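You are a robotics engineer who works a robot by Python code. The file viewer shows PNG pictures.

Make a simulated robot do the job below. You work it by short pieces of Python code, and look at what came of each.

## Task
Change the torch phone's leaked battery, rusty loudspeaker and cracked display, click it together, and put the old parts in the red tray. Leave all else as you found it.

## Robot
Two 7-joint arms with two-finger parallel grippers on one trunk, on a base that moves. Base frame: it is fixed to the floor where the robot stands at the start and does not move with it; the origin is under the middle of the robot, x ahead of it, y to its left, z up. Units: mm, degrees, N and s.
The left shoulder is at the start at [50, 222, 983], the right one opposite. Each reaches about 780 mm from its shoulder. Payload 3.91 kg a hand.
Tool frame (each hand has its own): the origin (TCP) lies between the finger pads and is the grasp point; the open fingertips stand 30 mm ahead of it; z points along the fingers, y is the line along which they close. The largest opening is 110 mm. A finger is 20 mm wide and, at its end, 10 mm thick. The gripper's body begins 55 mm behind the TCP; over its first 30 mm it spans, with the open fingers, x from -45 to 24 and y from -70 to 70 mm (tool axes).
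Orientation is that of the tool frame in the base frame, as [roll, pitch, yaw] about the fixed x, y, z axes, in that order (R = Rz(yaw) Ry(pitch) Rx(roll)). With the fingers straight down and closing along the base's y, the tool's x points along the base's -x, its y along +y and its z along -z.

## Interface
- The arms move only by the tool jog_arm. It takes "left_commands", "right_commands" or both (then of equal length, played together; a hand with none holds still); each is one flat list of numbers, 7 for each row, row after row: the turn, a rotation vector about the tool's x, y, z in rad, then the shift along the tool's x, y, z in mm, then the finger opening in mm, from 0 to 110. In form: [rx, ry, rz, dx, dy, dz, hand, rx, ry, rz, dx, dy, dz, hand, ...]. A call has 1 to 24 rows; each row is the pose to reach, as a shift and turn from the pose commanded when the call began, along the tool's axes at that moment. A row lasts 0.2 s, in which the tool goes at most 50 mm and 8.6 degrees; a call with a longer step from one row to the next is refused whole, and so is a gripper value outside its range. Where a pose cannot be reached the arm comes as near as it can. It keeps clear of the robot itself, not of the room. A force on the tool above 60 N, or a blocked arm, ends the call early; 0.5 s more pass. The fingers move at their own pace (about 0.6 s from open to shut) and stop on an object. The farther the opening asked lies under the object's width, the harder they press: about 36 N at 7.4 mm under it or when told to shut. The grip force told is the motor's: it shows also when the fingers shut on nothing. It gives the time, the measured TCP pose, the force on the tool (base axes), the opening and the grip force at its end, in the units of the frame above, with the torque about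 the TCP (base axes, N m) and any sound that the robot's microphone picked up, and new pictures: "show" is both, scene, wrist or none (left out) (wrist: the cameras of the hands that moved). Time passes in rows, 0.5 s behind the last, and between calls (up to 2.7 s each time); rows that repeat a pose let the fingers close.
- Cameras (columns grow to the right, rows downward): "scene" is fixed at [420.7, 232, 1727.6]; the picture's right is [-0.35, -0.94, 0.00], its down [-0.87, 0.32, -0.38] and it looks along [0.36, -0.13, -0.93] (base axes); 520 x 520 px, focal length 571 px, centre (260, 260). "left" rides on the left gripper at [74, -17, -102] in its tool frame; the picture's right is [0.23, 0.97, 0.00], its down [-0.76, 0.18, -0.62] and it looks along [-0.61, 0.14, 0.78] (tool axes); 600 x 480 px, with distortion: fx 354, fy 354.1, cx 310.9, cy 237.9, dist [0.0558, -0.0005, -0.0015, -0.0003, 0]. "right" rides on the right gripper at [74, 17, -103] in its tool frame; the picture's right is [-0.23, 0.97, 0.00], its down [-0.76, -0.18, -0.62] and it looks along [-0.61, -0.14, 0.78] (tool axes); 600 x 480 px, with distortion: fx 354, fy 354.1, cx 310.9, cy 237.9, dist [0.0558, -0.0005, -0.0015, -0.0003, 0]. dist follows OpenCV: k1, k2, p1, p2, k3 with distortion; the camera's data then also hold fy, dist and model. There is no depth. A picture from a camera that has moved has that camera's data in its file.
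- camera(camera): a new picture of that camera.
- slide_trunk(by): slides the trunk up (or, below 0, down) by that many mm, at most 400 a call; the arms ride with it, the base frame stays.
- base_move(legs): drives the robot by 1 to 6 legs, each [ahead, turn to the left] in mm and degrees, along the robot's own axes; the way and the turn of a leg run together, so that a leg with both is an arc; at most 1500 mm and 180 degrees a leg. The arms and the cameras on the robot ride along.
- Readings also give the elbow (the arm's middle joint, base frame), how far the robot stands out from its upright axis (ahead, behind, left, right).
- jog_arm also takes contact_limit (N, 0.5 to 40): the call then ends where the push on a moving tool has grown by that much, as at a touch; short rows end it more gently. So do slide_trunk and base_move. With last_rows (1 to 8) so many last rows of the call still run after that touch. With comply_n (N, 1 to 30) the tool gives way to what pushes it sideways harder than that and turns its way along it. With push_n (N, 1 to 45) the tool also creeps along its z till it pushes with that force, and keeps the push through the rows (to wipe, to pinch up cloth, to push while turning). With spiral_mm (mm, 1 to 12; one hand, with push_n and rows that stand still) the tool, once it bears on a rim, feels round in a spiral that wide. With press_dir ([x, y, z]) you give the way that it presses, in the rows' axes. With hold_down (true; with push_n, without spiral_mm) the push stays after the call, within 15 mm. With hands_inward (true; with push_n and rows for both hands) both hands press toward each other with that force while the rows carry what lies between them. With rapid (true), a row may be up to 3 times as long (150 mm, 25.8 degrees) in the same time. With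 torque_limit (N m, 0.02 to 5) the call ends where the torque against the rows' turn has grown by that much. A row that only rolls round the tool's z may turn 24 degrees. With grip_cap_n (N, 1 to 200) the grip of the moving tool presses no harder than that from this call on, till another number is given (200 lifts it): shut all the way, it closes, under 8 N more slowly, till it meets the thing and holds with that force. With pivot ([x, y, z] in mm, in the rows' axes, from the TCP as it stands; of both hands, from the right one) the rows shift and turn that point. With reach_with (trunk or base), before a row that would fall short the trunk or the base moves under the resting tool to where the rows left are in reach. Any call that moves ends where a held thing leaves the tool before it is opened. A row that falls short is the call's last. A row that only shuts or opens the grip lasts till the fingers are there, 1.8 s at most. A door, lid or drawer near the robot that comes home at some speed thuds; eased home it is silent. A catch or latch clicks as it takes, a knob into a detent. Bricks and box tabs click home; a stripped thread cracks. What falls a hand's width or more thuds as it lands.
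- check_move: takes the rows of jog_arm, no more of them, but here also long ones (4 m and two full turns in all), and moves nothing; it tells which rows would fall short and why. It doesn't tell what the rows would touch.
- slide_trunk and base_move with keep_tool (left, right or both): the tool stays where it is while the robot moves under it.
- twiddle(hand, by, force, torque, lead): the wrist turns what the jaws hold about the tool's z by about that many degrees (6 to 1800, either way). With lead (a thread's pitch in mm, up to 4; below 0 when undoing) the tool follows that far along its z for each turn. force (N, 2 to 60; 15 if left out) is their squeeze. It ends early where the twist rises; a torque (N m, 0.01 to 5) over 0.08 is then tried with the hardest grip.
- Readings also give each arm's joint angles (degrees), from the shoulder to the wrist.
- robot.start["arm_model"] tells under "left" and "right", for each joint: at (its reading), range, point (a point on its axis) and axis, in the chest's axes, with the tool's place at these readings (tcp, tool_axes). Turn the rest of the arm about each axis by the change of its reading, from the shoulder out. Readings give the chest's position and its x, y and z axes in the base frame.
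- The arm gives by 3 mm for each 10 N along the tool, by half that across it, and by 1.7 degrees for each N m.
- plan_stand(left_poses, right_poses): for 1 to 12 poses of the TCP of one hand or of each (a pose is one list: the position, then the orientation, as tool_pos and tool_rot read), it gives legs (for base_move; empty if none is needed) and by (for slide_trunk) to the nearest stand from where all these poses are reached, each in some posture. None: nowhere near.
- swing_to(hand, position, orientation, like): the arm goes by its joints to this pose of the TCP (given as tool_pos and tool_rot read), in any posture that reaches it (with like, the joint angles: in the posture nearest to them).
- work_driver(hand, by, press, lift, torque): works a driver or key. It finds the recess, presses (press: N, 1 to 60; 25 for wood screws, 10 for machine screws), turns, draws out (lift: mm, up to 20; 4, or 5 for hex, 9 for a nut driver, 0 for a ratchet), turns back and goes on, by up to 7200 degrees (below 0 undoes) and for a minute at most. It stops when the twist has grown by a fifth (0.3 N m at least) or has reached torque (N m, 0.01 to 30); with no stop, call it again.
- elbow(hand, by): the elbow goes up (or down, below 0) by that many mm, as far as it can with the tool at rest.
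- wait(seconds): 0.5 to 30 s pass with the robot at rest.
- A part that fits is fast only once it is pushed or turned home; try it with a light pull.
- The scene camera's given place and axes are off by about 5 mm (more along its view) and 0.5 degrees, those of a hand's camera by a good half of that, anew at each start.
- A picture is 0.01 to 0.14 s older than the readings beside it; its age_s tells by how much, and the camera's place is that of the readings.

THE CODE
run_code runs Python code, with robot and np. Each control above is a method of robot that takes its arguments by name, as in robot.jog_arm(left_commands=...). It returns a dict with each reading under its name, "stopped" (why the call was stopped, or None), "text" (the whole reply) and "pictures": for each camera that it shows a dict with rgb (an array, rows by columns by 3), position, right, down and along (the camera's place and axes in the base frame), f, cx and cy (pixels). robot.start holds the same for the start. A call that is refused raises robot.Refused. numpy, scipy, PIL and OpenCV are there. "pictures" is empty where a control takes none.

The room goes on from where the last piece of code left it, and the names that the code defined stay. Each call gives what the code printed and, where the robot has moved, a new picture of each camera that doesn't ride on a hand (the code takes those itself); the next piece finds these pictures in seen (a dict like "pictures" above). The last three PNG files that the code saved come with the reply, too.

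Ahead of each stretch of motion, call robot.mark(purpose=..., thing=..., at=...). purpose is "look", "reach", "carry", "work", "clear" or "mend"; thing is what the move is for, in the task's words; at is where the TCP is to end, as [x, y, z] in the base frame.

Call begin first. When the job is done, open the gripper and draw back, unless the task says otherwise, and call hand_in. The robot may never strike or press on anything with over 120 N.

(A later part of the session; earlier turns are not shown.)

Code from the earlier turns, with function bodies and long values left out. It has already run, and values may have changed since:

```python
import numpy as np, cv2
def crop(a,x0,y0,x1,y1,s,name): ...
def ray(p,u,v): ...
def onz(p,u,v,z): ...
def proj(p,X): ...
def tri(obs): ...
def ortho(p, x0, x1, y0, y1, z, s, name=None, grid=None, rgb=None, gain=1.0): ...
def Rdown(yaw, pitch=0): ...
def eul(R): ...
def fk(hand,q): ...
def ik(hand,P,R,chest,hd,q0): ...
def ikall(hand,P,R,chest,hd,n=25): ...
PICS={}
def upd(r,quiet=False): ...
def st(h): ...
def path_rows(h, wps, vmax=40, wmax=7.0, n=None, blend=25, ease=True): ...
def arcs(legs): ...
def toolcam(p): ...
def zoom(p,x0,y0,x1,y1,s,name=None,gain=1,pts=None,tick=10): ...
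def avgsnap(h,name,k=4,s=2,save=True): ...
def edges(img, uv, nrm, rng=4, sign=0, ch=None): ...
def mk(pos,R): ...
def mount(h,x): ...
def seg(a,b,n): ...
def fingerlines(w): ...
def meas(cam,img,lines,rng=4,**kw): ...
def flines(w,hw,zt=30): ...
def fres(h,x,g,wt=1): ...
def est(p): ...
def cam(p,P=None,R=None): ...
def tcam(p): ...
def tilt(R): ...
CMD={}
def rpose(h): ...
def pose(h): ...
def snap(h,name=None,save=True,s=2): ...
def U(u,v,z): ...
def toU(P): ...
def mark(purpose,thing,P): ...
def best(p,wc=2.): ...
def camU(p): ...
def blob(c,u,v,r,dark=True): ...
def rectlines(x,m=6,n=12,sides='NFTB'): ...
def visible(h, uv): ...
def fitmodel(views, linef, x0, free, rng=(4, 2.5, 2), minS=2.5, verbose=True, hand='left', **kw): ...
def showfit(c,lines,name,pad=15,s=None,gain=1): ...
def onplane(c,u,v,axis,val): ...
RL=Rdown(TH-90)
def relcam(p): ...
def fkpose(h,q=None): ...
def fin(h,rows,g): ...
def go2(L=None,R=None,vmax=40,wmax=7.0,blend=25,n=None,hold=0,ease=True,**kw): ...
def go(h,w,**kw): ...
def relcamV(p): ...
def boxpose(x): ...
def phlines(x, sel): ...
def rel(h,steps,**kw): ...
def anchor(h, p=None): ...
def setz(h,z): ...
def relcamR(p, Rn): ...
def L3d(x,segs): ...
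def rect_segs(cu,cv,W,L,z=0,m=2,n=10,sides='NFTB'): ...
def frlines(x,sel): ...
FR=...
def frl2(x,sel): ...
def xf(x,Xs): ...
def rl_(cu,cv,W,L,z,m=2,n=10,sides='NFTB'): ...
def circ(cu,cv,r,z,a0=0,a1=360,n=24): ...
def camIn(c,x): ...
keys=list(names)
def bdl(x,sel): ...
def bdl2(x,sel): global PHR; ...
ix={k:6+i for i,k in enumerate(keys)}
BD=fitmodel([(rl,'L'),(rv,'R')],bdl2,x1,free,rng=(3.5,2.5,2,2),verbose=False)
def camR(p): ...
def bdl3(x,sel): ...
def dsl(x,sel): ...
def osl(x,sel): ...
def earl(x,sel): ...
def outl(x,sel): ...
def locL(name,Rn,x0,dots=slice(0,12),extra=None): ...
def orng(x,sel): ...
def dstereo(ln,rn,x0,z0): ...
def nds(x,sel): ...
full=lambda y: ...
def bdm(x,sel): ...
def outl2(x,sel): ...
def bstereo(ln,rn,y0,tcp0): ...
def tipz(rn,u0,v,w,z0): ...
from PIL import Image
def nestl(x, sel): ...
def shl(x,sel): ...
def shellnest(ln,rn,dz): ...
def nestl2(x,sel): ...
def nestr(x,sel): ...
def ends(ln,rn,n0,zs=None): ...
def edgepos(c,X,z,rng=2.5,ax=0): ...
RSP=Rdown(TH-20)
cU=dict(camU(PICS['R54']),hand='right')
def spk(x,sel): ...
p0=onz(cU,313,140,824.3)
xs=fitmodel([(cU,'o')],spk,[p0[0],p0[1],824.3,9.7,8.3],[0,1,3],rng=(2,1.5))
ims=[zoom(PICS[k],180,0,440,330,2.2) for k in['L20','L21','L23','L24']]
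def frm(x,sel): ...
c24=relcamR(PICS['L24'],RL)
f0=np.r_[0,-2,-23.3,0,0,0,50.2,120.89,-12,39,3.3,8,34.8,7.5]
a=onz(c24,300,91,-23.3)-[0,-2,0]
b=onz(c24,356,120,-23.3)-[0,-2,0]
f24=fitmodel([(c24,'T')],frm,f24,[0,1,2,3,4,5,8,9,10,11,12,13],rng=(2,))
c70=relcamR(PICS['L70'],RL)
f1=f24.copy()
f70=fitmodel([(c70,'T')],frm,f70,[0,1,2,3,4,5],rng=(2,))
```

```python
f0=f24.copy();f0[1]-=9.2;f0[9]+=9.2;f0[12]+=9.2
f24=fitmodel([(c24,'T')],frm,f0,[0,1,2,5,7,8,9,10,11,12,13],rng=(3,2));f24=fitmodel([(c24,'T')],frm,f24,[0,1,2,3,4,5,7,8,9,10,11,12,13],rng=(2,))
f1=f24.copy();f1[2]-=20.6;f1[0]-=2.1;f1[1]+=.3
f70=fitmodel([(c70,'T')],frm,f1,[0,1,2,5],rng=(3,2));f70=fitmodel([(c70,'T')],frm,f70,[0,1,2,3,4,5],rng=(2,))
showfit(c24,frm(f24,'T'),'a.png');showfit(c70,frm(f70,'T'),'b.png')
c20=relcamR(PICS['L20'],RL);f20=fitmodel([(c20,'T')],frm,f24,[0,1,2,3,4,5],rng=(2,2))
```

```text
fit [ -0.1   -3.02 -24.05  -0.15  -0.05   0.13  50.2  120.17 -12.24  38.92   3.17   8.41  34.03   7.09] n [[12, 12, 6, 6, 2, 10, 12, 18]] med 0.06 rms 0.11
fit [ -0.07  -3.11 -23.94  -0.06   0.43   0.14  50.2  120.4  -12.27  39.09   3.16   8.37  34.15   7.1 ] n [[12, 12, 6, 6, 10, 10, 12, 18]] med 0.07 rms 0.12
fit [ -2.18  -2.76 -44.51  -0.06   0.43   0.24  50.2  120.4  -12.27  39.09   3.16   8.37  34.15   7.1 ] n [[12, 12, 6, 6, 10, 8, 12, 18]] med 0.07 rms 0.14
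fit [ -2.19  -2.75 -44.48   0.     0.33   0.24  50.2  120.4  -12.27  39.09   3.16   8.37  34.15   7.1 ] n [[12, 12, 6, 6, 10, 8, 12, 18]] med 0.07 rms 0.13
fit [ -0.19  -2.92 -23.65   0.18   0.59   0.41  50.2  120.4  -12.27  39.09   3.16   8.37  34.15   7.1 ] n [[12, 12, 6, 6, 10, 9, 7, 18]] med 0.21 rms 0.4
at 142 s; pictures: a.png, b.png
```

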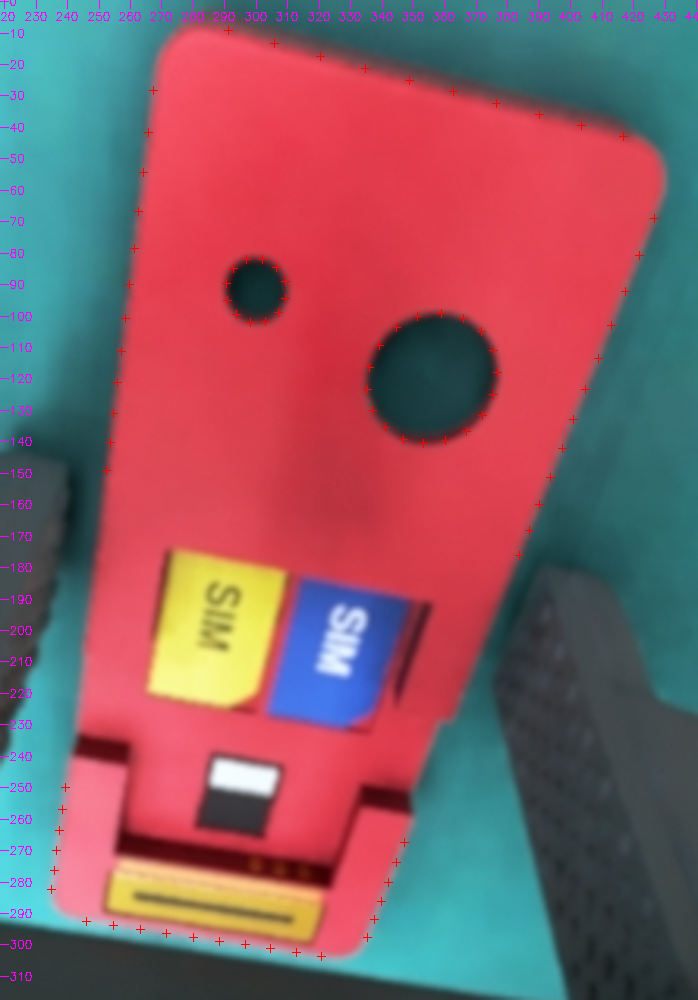

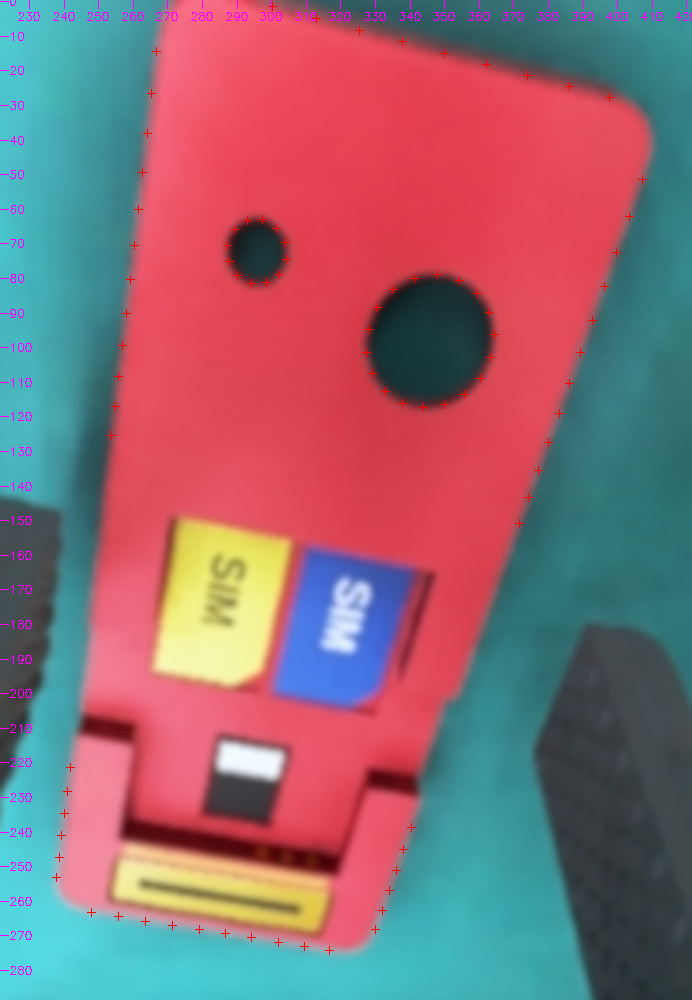

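```python
Pl=toU(CMD['left'][0]);Pr=toU(CMD['right'][0])
mark('reach','new loudspeaker (right hand); red frame (left hand)',U(162.5,-255,856))
r=go2(L=[(U(Pl[0]-2.1,Pl[1]-.6,Pl[2]-8),RL,60),(U(Pl[0]-2.1,Pl[1]-.6,Pl[2]-20.4),RL,60)],R=[(U(Pr[0]-2.3,Pr[1]+3.8,Pr[2]-8),RSP,26),(U(Pr[0]-2.3,Pr[1]+3.8,Pr[2]-16.5),RSP,26)],vmax=12,blend=4)
best(avgsnap('left','L71',save=False),1);best(avgsnap('right','R55'),1)
c71=relcamR(PICS['L71'],RL);f71=fitmodel([(c71,'T')],frm,f24+np.r_[0,.9,np.zeros(12)],[0,1,2,5],rng=(5,3,2));f71=fitmodel([(c71,'T')],frm,f71,[0,1,2,3,4,5],rng=(2,))
c55=dict(camU(PICS['R55']),hand='right')
def spk2(x,sel):
    # x: u,v,z, r of the dark ring, r of the centre disc, rim radius
    o=[circ(x[0],x[1],x[3],x[2],0,345,24),circ(x[0],x[1],x[4],x[2]+x[6],0,345,24)]
    if 'o' in sel: o+=[circ(x[0],x[1],x[5],x[2],-110,70,12)]
    return o
x54=fitmodel([(cU,'o')],spk2,[xs[0],xs[1],824.3,8.4,5.6,9.7,0],[0,1,3,4,5,6],rng=(1.5,1.2))
x55=fitmodel([(c55,'o')],spk2,x54,[0,1],rng=(2,1.5));x55=fitmodel([(c55,'o')],spk2,x55,[0,1,3,4,5,6],rng=(1.5,1.2))
xb=fitmodel([(cU,'o'),(c55,'o')],spk2,x55,[0,1,2,3,4,5,6],rng=(1.5,1.2))
print(toU(PICS['R55']['Pb']))
showfit(c55,spk2(x55,'o'),'a.png',pad=35)
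```

```text
t=143.6 stopped: None | left joints allow a turn about the tool's z of: [110.0, -240.0] ; right joints allow a turn about the tool's z of: [300.0, -50.0]
  left [910.1, 348.2, 858.7] [-180.0, 0.2, 97.0] F [-0.9, -0.5, -0.2] T [-0.02, 0.0, -0.01] w 60.3 g 0.0 q [104.1, 25.2, -104.2, 59.5, 105.2, -89.5, -57.2]
  cmd [255.9 149.4 859.6] read [256.08 149.05 858.7 ] fk [255.6  150.38 859.12] drot [-0.2  0.  -0.2] F_U [-0.96 -0.38 -0.2 ] T_U [-0.02  0.   -0.01] elbow [   2.  290. 1047.]
  right [867.3, -63.5, 858.2] [180.0, -0.1, 167.5] F [1.0, -0.7, 0.6] T [-0.01, -0.01, 0.02] w 25.8 g 0.2 q [121.8, 38.1, -124.1, 91.4, -65.2, 77.4, -117.5]
  cmd [ 162.2 -255.2  857.5] read [ 162.01 -254.04  858.2 ] fk [ 162.87 -253.4   857.83] drot [0.03 0.09 0.3 ] F_U [ 0.9  -0.82  0.6 ] T_U [-0.01 -0.01  0.02] elbow [ -57. -434. 1104.]
fit [  1.82  -2.2  -24.69  -0.06   0.43   0.17  50.2  120.4  -12.27  39.09   3.16   8.37  34.15   7.1 ] n [[12, 12, 6, 6, 10, 10, 12, 18]] med 0.08 rms 0.15
fit [  1.81  -2.17 -24.63   0.06   0.44   0.19  50.2  120.4  -12.27  39.09   3.16   8.37  34.15   7.1 ] n [[12, 12, 6, 6, 10, 10, 12, 18]] med 0.08 rms 0.13
fit [ 158.92 -253.55  824.3     8.28    5.57    9.75    0.88] n [[24, 24, 12]] med 0.07 rms 0.12
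fit [ 158.83 -254.68  824.3     8.28    5.57    9.75    0.88] n [[24, 24, 12]] med 0.13 rms 0.16
fit [ 158.82 -254.68  824.3     8.33    5.56    9.83    0.84] n [[24, 24, 12]] med 0.07 rms 0.12
fit [ 156.9  -253.33  828.81    8.08    5.4     9.49    0.81] n [[19, 15, 4], [24, 24, 12]] med 0.19 rms 0.51
[ 162.75 -254.31  857.65]
at 144 s; pictures: scene, R55.png, a.png
```

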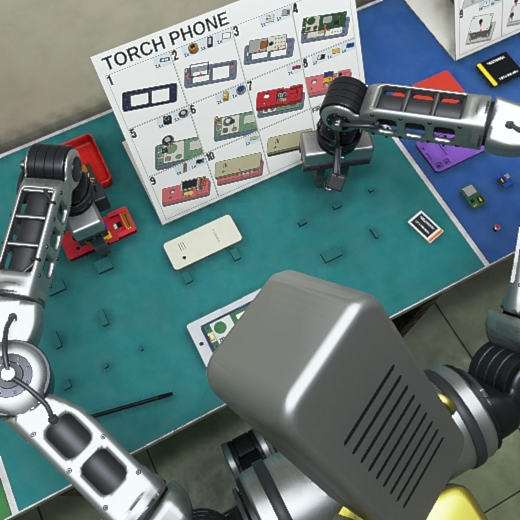

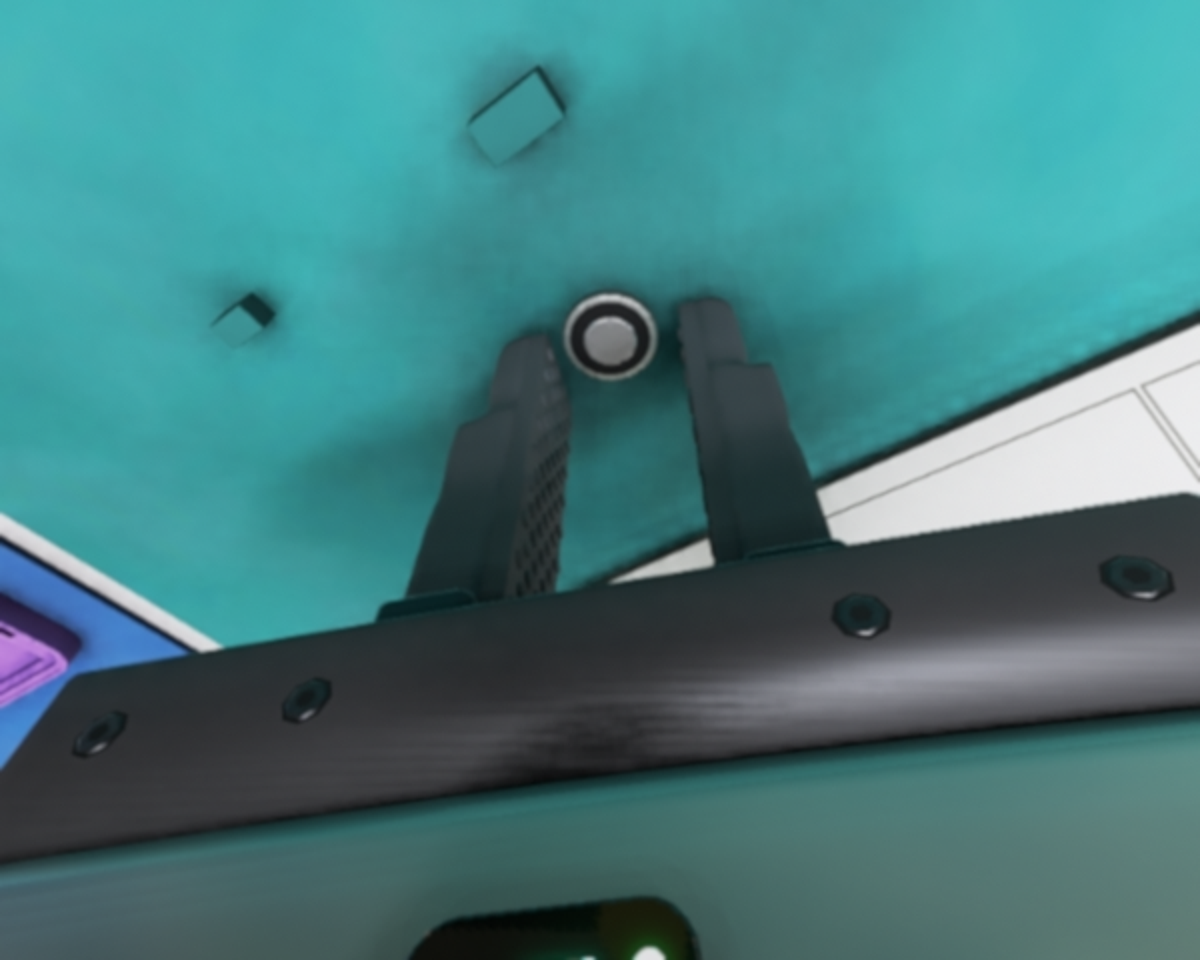

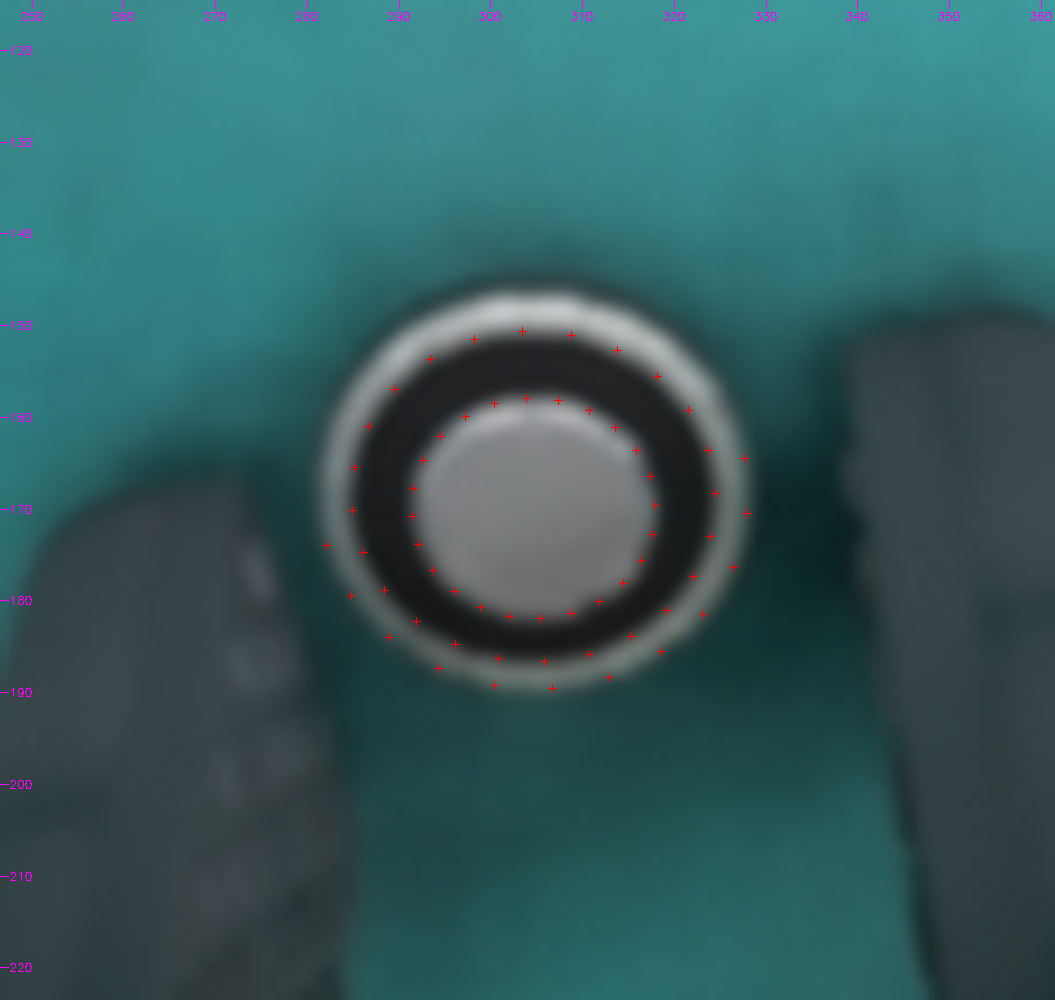

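```python
mark('reach','new loudspeaker',U(162.3,-256.7,853.5))
r=rel('right',[(.05,-.8,-.8,26),(.1,-1.5,-1.8,26),(.1,-1.5,-2.8,26),(.1,-1.5,-3.6,26),(.1,-1.5,-4.3,26),(.1,-1.5,-5,26),(.1,-1.5,-5.7,26),(.1,-1.5,-6.4,26),(.1,-1.5,-7.1,26)],contact_limit=2)
best(avgsnap('right','R56',save=False),0);print(toU(PICS['R56']['Pb']))
def spkrel(rn,z):
    c=relcamR(PICS[rn],RSP);p=onz(c,*blobc(c),z)
    x=fitmodel([(c,'o')],spk2,np.r_[p[0],p[1],z,x55[3:]],[0,1],rng=(3,1.5),verbose=False);x=fitmodel([(c,'o')],spk2,x,[0,1,2],rng=(1.5,1.2))
    print('   speaker from TCP: along',round(x[0]*.94-x[1]*.342,2),'across',round(x[0]*.342+x[1]*.94,2),'z',round(x[2],2));return c,x
def blobc(c,u=305,v=172):
    a=c['f32'].mean(2);best_=None
    for du in range(-14,15):
        for dv in range(-14,15):
            t=np.radians(np.arange(0,360,15));ring=lambda r:a[np.round(v+dv+.94*r*np.sin(t)).astype(int),np.round(u+du+r*np.cos(t)).astype(int)].mean()
            s=ring(8)+ring(22.5)-2*ring(16.8)
            if best_ is None or s>best_[0]: best_=(s,u+du,v+dv)
    return best_[1:]
for k,z in(('R55',-33.3),('R56',-28.5)): c,x=spkrel(k,z)
showfit(c,spk2(x,'o'),'a.png',pad=35)
```

```text
t=145.7 stopped: stopped in row 8 (right hand): the force on the tool changed by as much as was asked; the commanded pose now lies on the row's line, as far along as the tool got | right joints allow a turn about the tool's z of: [290.0, -50.0] ; stopped in row 8 (right hand): the force on the tool changed by as much as was asked; the commanded pose now lies on the row's line, as far along as the tool got
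  right [867.9, -63.8, 852.4] [180.0, -0.1, 167.5] F [0.1, 0.4, 0.2] T [0.0, 0.0, 0.06] w 25.9 g 0.1 q [121.4, 38.5, -124.2, 91.9, -65.7, 76.9, -117.4]
  cmd [ 162.3 -256.7  850.4] read [ 162.57 -254.41  852.4 ] fk [ 161.87 -254.6   853.21] drot [0.03 0.09 0.3 ] F_U [0.15 0.38 0.2 ] T_U [0.   0.   0.06] elbow [ -59. -434. 1101.]
  !! stopped: chain uncertain
[ 162.73 -254.41  852.84]
fit [ -3.94  -0.4  -33.33   8.33   5.56   9.83   0.84] n [[24, 24, 12]] med 0.07 rms 0.12
   speaker from TCP: along -3.56 across -1.72 z -33.33
fit [ -3.23   1.36 -28.31   8.33   5.56   9.83   0.84] n [[24, 24, 12]] med 0.07 rms 0.16
   speaker from TCP: along -3.5 across 0.17 z -28.31
at 146 s; pictures: scene, a.png
```

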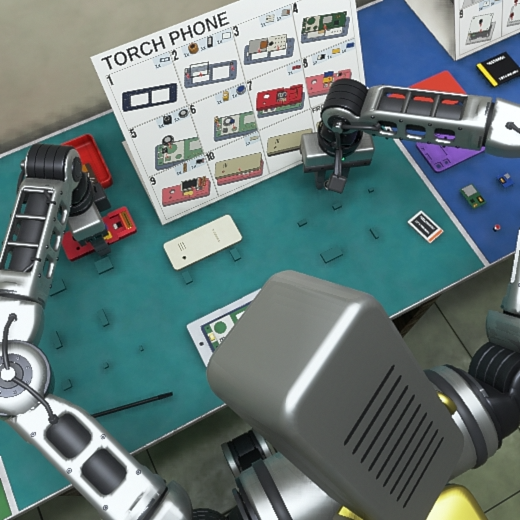

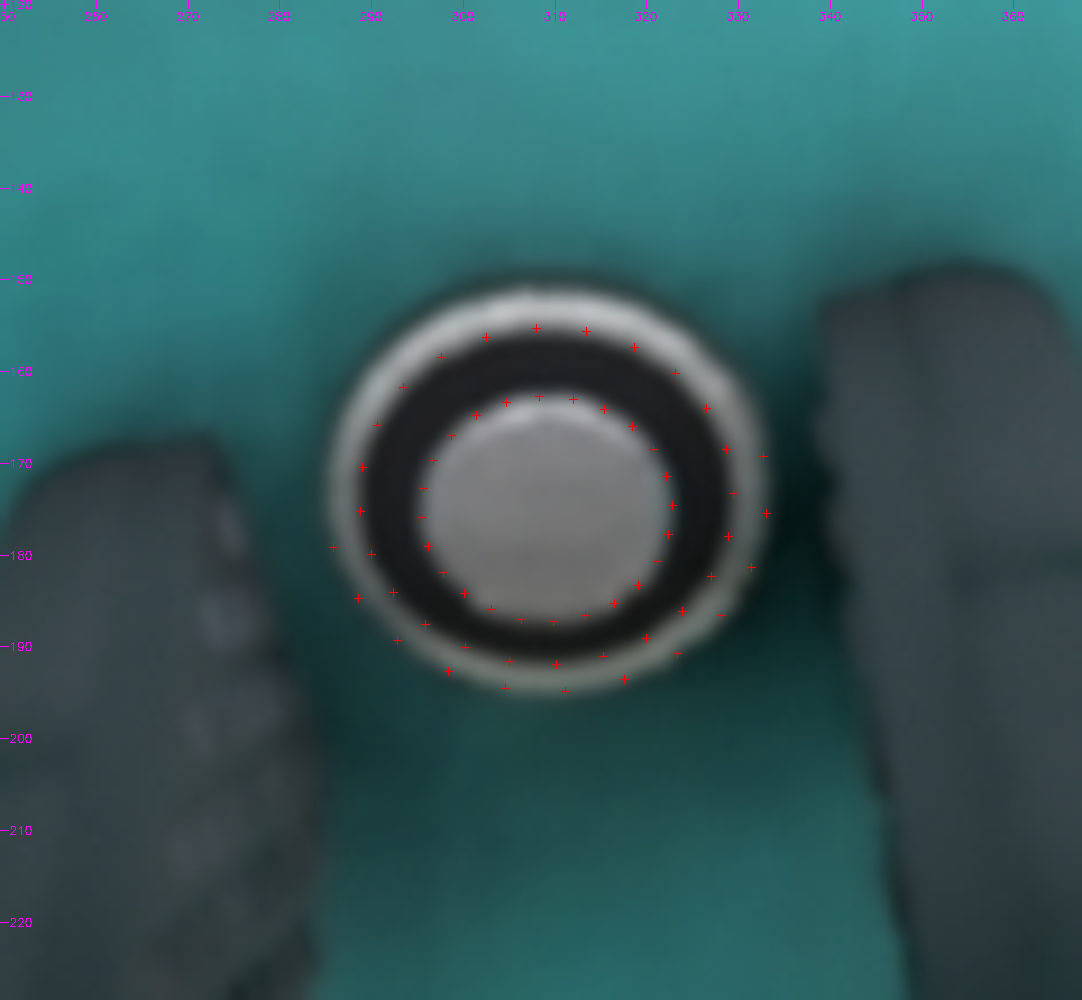

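```python
setz('right',852.6)
r=rel('right',[(.6,-.2,.7,26),(.6,-.2,.7,12)],grip_cap_n=8)
best(avgsnap('right','R57',save=False),0);print(toU(PICS['R57']['Pb']))
c,x57=spkrel('R57',-29)
showfit(c,spk2(x57,'o'),'a.png',pad=35)
mark('reach','red frame',U(257.4,149.4,858.8))
r=rel('left',[(1.5,0,-.8,58),(1.5,0,-.8,36)],grip_cap_n=200)
best(avgsnap('left','L72'),1)
c72=relcamR(PICS['L72'],RL);f72=fitmodel([(c72,'T')],frm,f24+np.r_[0,.9,np.zeros(12)],[0,1,2,5],rng=(5,3,2));f72=fitmodel([(c72,'T')],frm,f72,[0,1,2,3,4,5],rng=(2,))
```

```text
t=146.5 stopped: None | right joints allow a turn about the tool's z of: [290.0, -50.0]
  right [868.8, -63.8, 854.7] [180.0, -0.1, 167.5] F [0.0, 0.0, 0.1] T [-0.03, 0.02, 0.0] w 19.0 g 7.6 q [121.4, 38.4, -124.1, 91.6, -65.6, 77.1, -117.5]
  cmd [ 162.9 -256.9  853.3] read [ 163.46 -254.52  854.7 ] fk [ 162.79 -254.7   854.41] drot [0.03 0.09 0.3 ] F_U [0.  0.  0.1] T_U [-0.03  0.02  0.  ] elbow [ -57. -433. 1100.]
[ 163.9  -255.08  854.11]
fit [ -3.9    1.29 -28.96   8.33   5.56   9.83   0.84] n [[24, 24, 11]] med 0.11 rms 0.19
   speaker from TCP: along -4.11 across -0.12 z -28.96
t=147.2 stopped: None | left joints allow a turn about the tool's z of: [110.0, -230.0]
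  left [911.3, 348.7, 859.0] [-180.0, 0.2, 97.0] F [0.3, 0.6, -0.7] T [-0.03, 0.02, 0.04] w 49.6 g 36.1 q [104.1, 24.9, -104.1, 59.0, 105.2, -89.6, -57.4]
  cmd [257.4 149.4 858.8] read [257.33 149.4  859.  ] fk [256.87 149.56 860.17] drot [-0.2  0.  -0.2] F_U [ 0.37  0.56 -0.7 ] T_U [-0.03  0.02  0.04] elbow [   1.  291. 1047.]
fit [ -0.11  -1.79 -24.29  -0.06   0.43   0.04  50.2  120.4  -12.27  39.09   3.16   8.37  34.15   7.1 ] n [[12, 12, 6, 6, 10, 10, 12, 18]] med 0.09 rms 0.19
fit [ -0.11  -1.76 -24.22   0.07   0.52   0.05  50.2  120.4  -12.27  39.09   3.16   8.37  34.15   7.1 ] n [[12, 12, 6, 6, 10, 10, 12, 18]] med 0.08 rms 0.17
at 147 s; pictures: scene, a.png, L72.png
```

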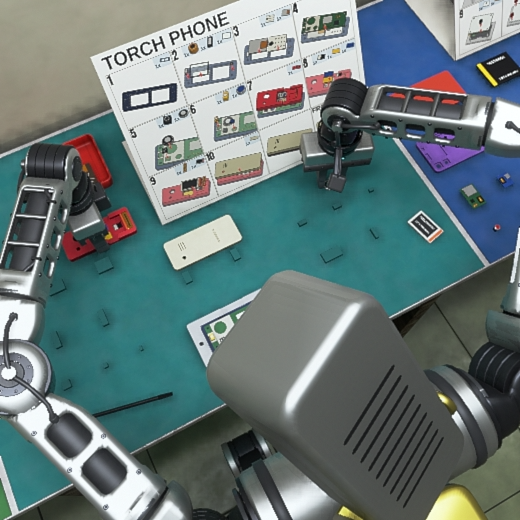

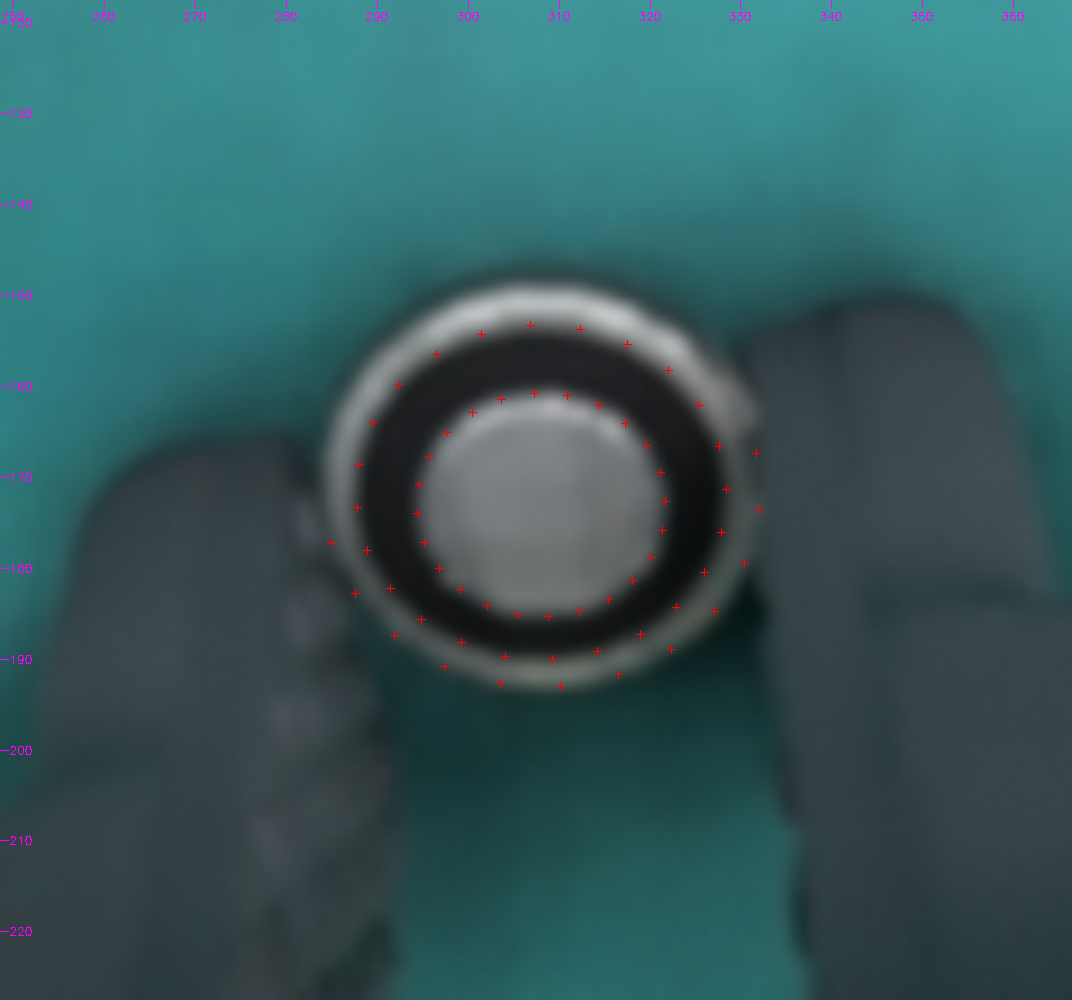

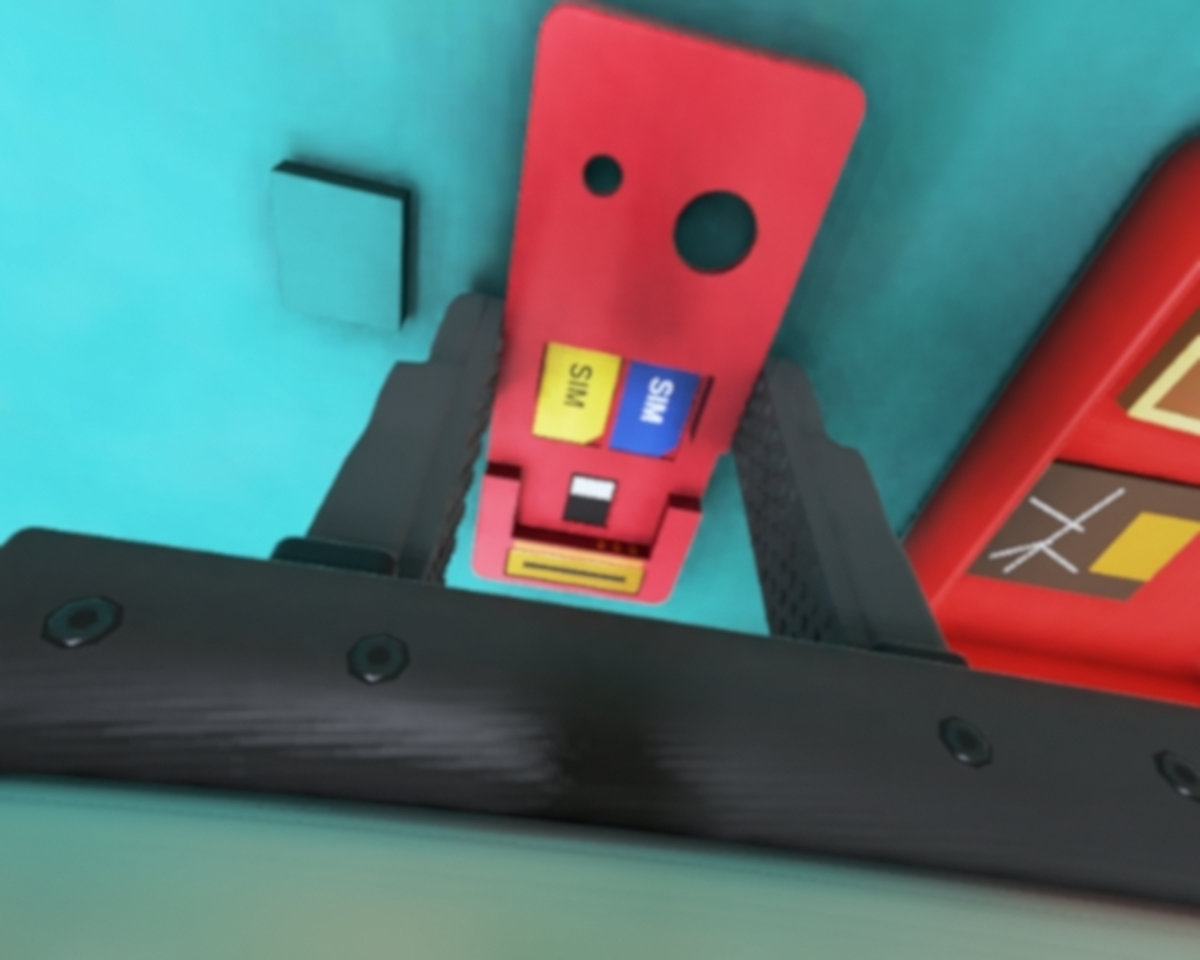

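```python
P=toU(CMD['right'][0])
mark('carry','new loudspeaker to its pocket',U(11.9,33.5,878))
r=go('right',[(U(P[0],P[1],885),RSP,12),(U(30,0,900),RSP,12),(U(11.9,33.0,895),RSP,12),(U(11.9,33.0,879),RSP,12)],vmax=28,blend=18)
best(avgsnap('right','R58'),1);print(toU(PICS['R58']['Pb']))
c,x58=spkrel('R58',-29)
```

```text
t=150.9 stopped: None | right joints allow a turn about the tool's z of: [290.0, -100.0]
  right [682.8, 202.1, 880.9] [180.0, -0.1, 167.5] F [-0.6, 0.1, -0.1] T [0.02, -0.02, -0.03] w 19.0 g 7.1 q [127.6, -0.8, -109.2, 97.6, -52.6, 69.6, -75.7]
  cmd [ 11.9  33.  879. ] read [ 12.26  32.59 880.9 ] fk [ 11.46  33.25 880.66] drot [0.03 0.09 0.3 ] F_U [-0.58  0.17 -0.1 ] T_U [ 0.02 -0.02 -0.03] elbow [ -32. -238. 1159.]
[ 12.18  32.9  880.12]
fit [ -4.13   1.43 -28.26   8.33   5.56   9.83   0.84] n [[24, 24, 9]] med 0.16 rms 0.35
   speaker from TCP: along -4.37 across -0.06 z -28.26
at 151 s; pictures: scene, R58.png
```

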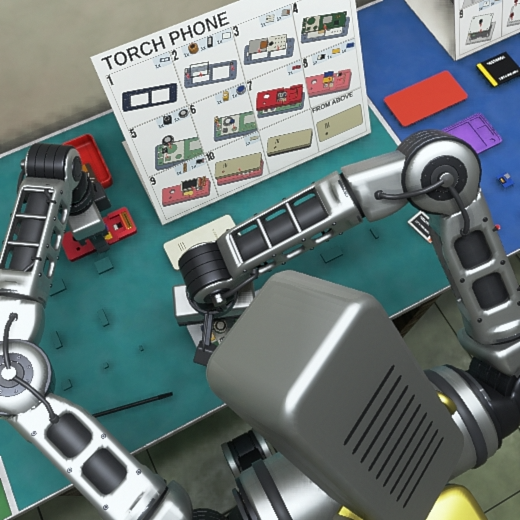

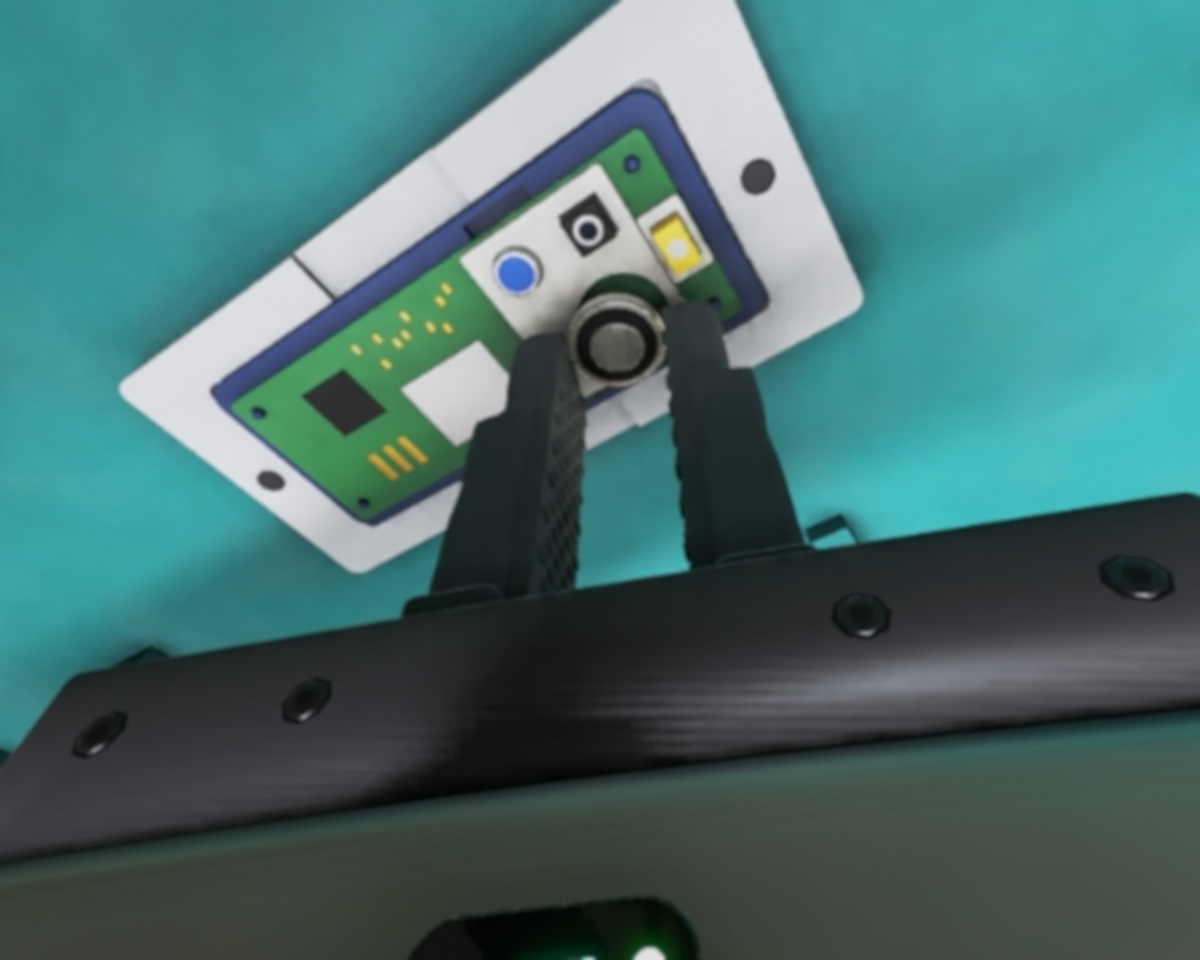

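```python
print({k:round(float(BD[ix[k]]),2) for k in keys})
def bds(x,sel):
    d={k:BD[ix[k]] for k in keys};L=[]
    W,v0,v1,z=d['bW']/2,-d['bL']/2,d['bL']/2,d['bz'];hW,h0,h1,hz=d['hW']/2,d['hv']-d['hL']/2,d['hv']+d['hL']/2,d['hz']
    L+=rl_(d['cu'],d['cv'],d['cW'],d['cL'],z,1.5,8)
    L+=[seg([-W,v0+4,z],[-W,10,z],14),seg([-W+4,v0,z],[W-4,v0,z],10),seg([-W+3,v1,z],[-10,v1,z],6),seg([-hW+2,h0,hz],[-3,h0,hz],8),seg([-hW+2,h1,hz],[-10,h1,hz],6)]
    if 'p' in sel: L+=[circ(x[6],x[7],x[8],hz,115,200,12)]
    return xf(x[:6],L)
c58=relcamR(PICS['R58'],RSP)
b0=np.r_[-12.2,-32.9,835.3-880.1,0,0,0,8,34.8,10.05]
b58=fitmodel([(c58,'p')],bds,b0,[0,1,2,5],rng=(6,4,2));b58=fitmodel([(c58,'p')],bds,b58,[0,1,2,3,4,5],rng=(2,1.5))
showfit(c58,bds(b58,'p'),'a.png')
def pock(b,x):
    p=xf(b[:6],[np.array([[b[6],b[7],3.93]])])[0][0];print('pocket from TCP',p,'pocket - speaker',p-x[:3]);return p
pock(b58,x58)
zoom(c58,270,120,350,205,12,'b.png',gain=1.4,pts=np.vstack([proj(c58,X) for X in spk2(x58,'o')+bds(b58,'p')[-1:]]))
```

```text
{'bW': 43.23, 'bL': 114.35, 'bz': 3.06, 'bv': 0.0, 'hW': 41.65, 'hv': 30.18, 'hL': 34.65, 'hz': 3.93, 'cu': -7.9, 'cv': -33.36, 'cW': 13.73, 'cL': 13.74, 'su': 5.91, 'sv': -7.76, 'sW': 19.64, 'sL': 23.72, 'sz': 3.05, 'ku': 7.98, 'kv': 34.77, 'kr': 9.69, 'kz': 5.32, 'vu': -12.72, 'vv': 21.78, 'vr': 3.57, 'vz': 6.15, 'shz': -1.31, 'shW': 53.4, 'shL': 124.38}
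fit [-11.78 -32.04 -45.32   0.     0.    -0.98   8.    34.8   10.05] n [[8, 8, 8, 8, 14, 6, 6, 8, 6, 12]] med 0.11 rms 0.49
fit [-11.94 -31.79 -44.75   0.61  -0.27  -0.75   8.    34.8   10.05] n [[8, 8, 8, 8, 14, 0, 6, 8, 6, 12]] med 0.08 rms 0.15
pocket from TCP [ -3.51   2.86 -40.41] pocket - speaker [  0.62   1.42 -12.15]
at 151 s; pictures: a.png, b.png
```

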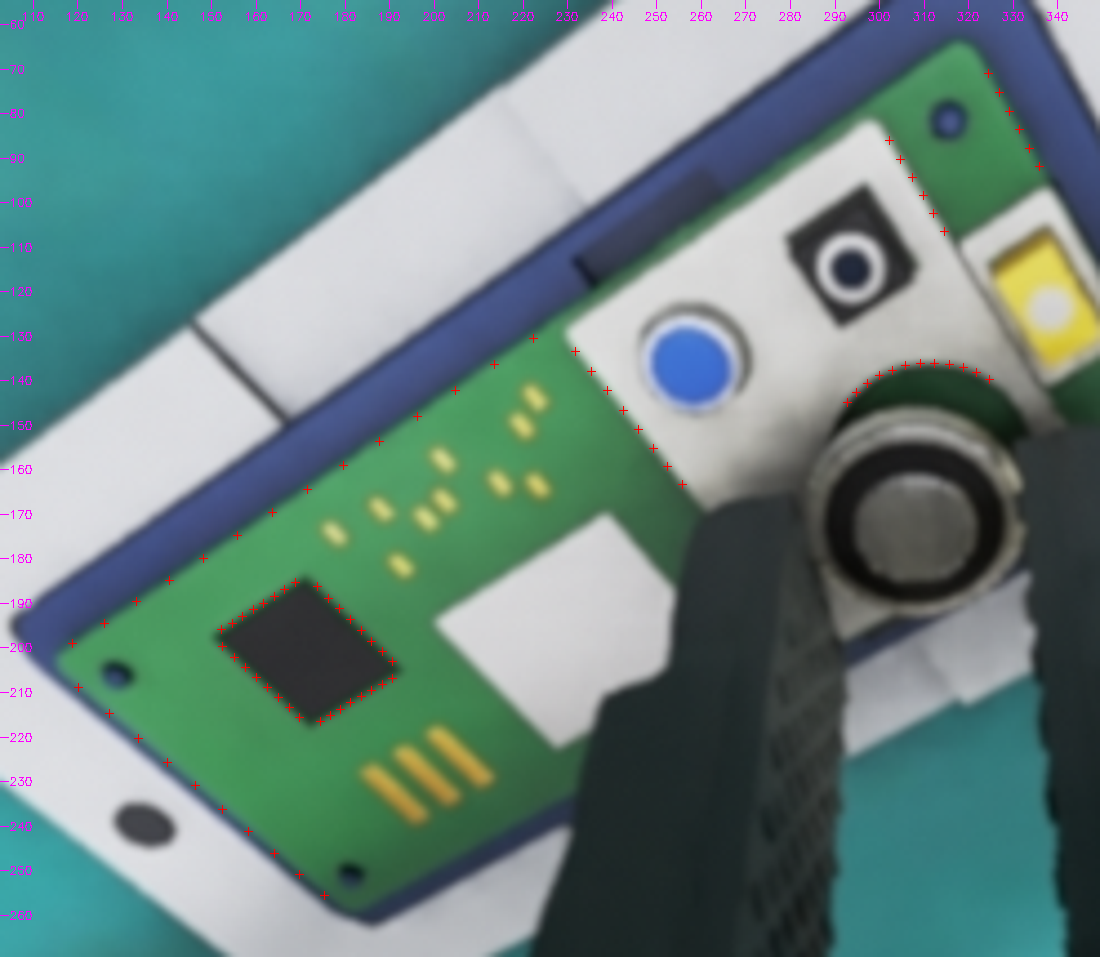

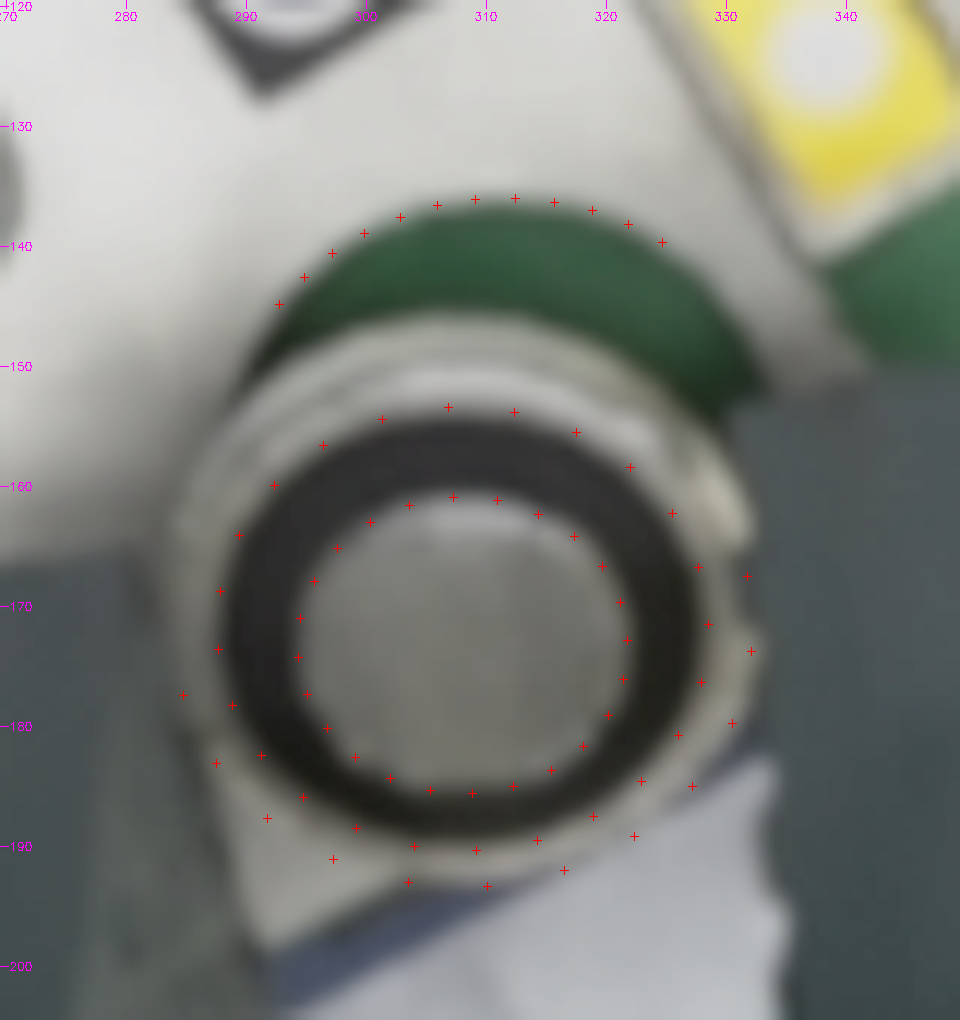

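```python
ims=[zoom(PICS[k],280,90,380,160,6,gain=1.4) for k in['R15','R16','R17','R18','R19','R44']]
Image.fromarray(np.vstack([np.hstack(ims[:2]),np.hstack(ims[2:4]),np.hstack(ims[4:])])).save('a.png')
ims=[zoom(PICS[k],275,135,345,205,8,gain=1.5) for k in['R56','R57','R58']]
Image.fromarray(np.hstack(ims)).save('b.png')
ims=[zoom(PICS[k],270,130,360,220,6,gain=1.5) for k in['L26','L27','L28','L29']]
Image.fromarray(np.vstack([np.hstack(ims[:2]),np.hstack(ims[2:4])])).save('c.png')
```

```text
at 151 s; pictures: a.png, b.png, c.png
```

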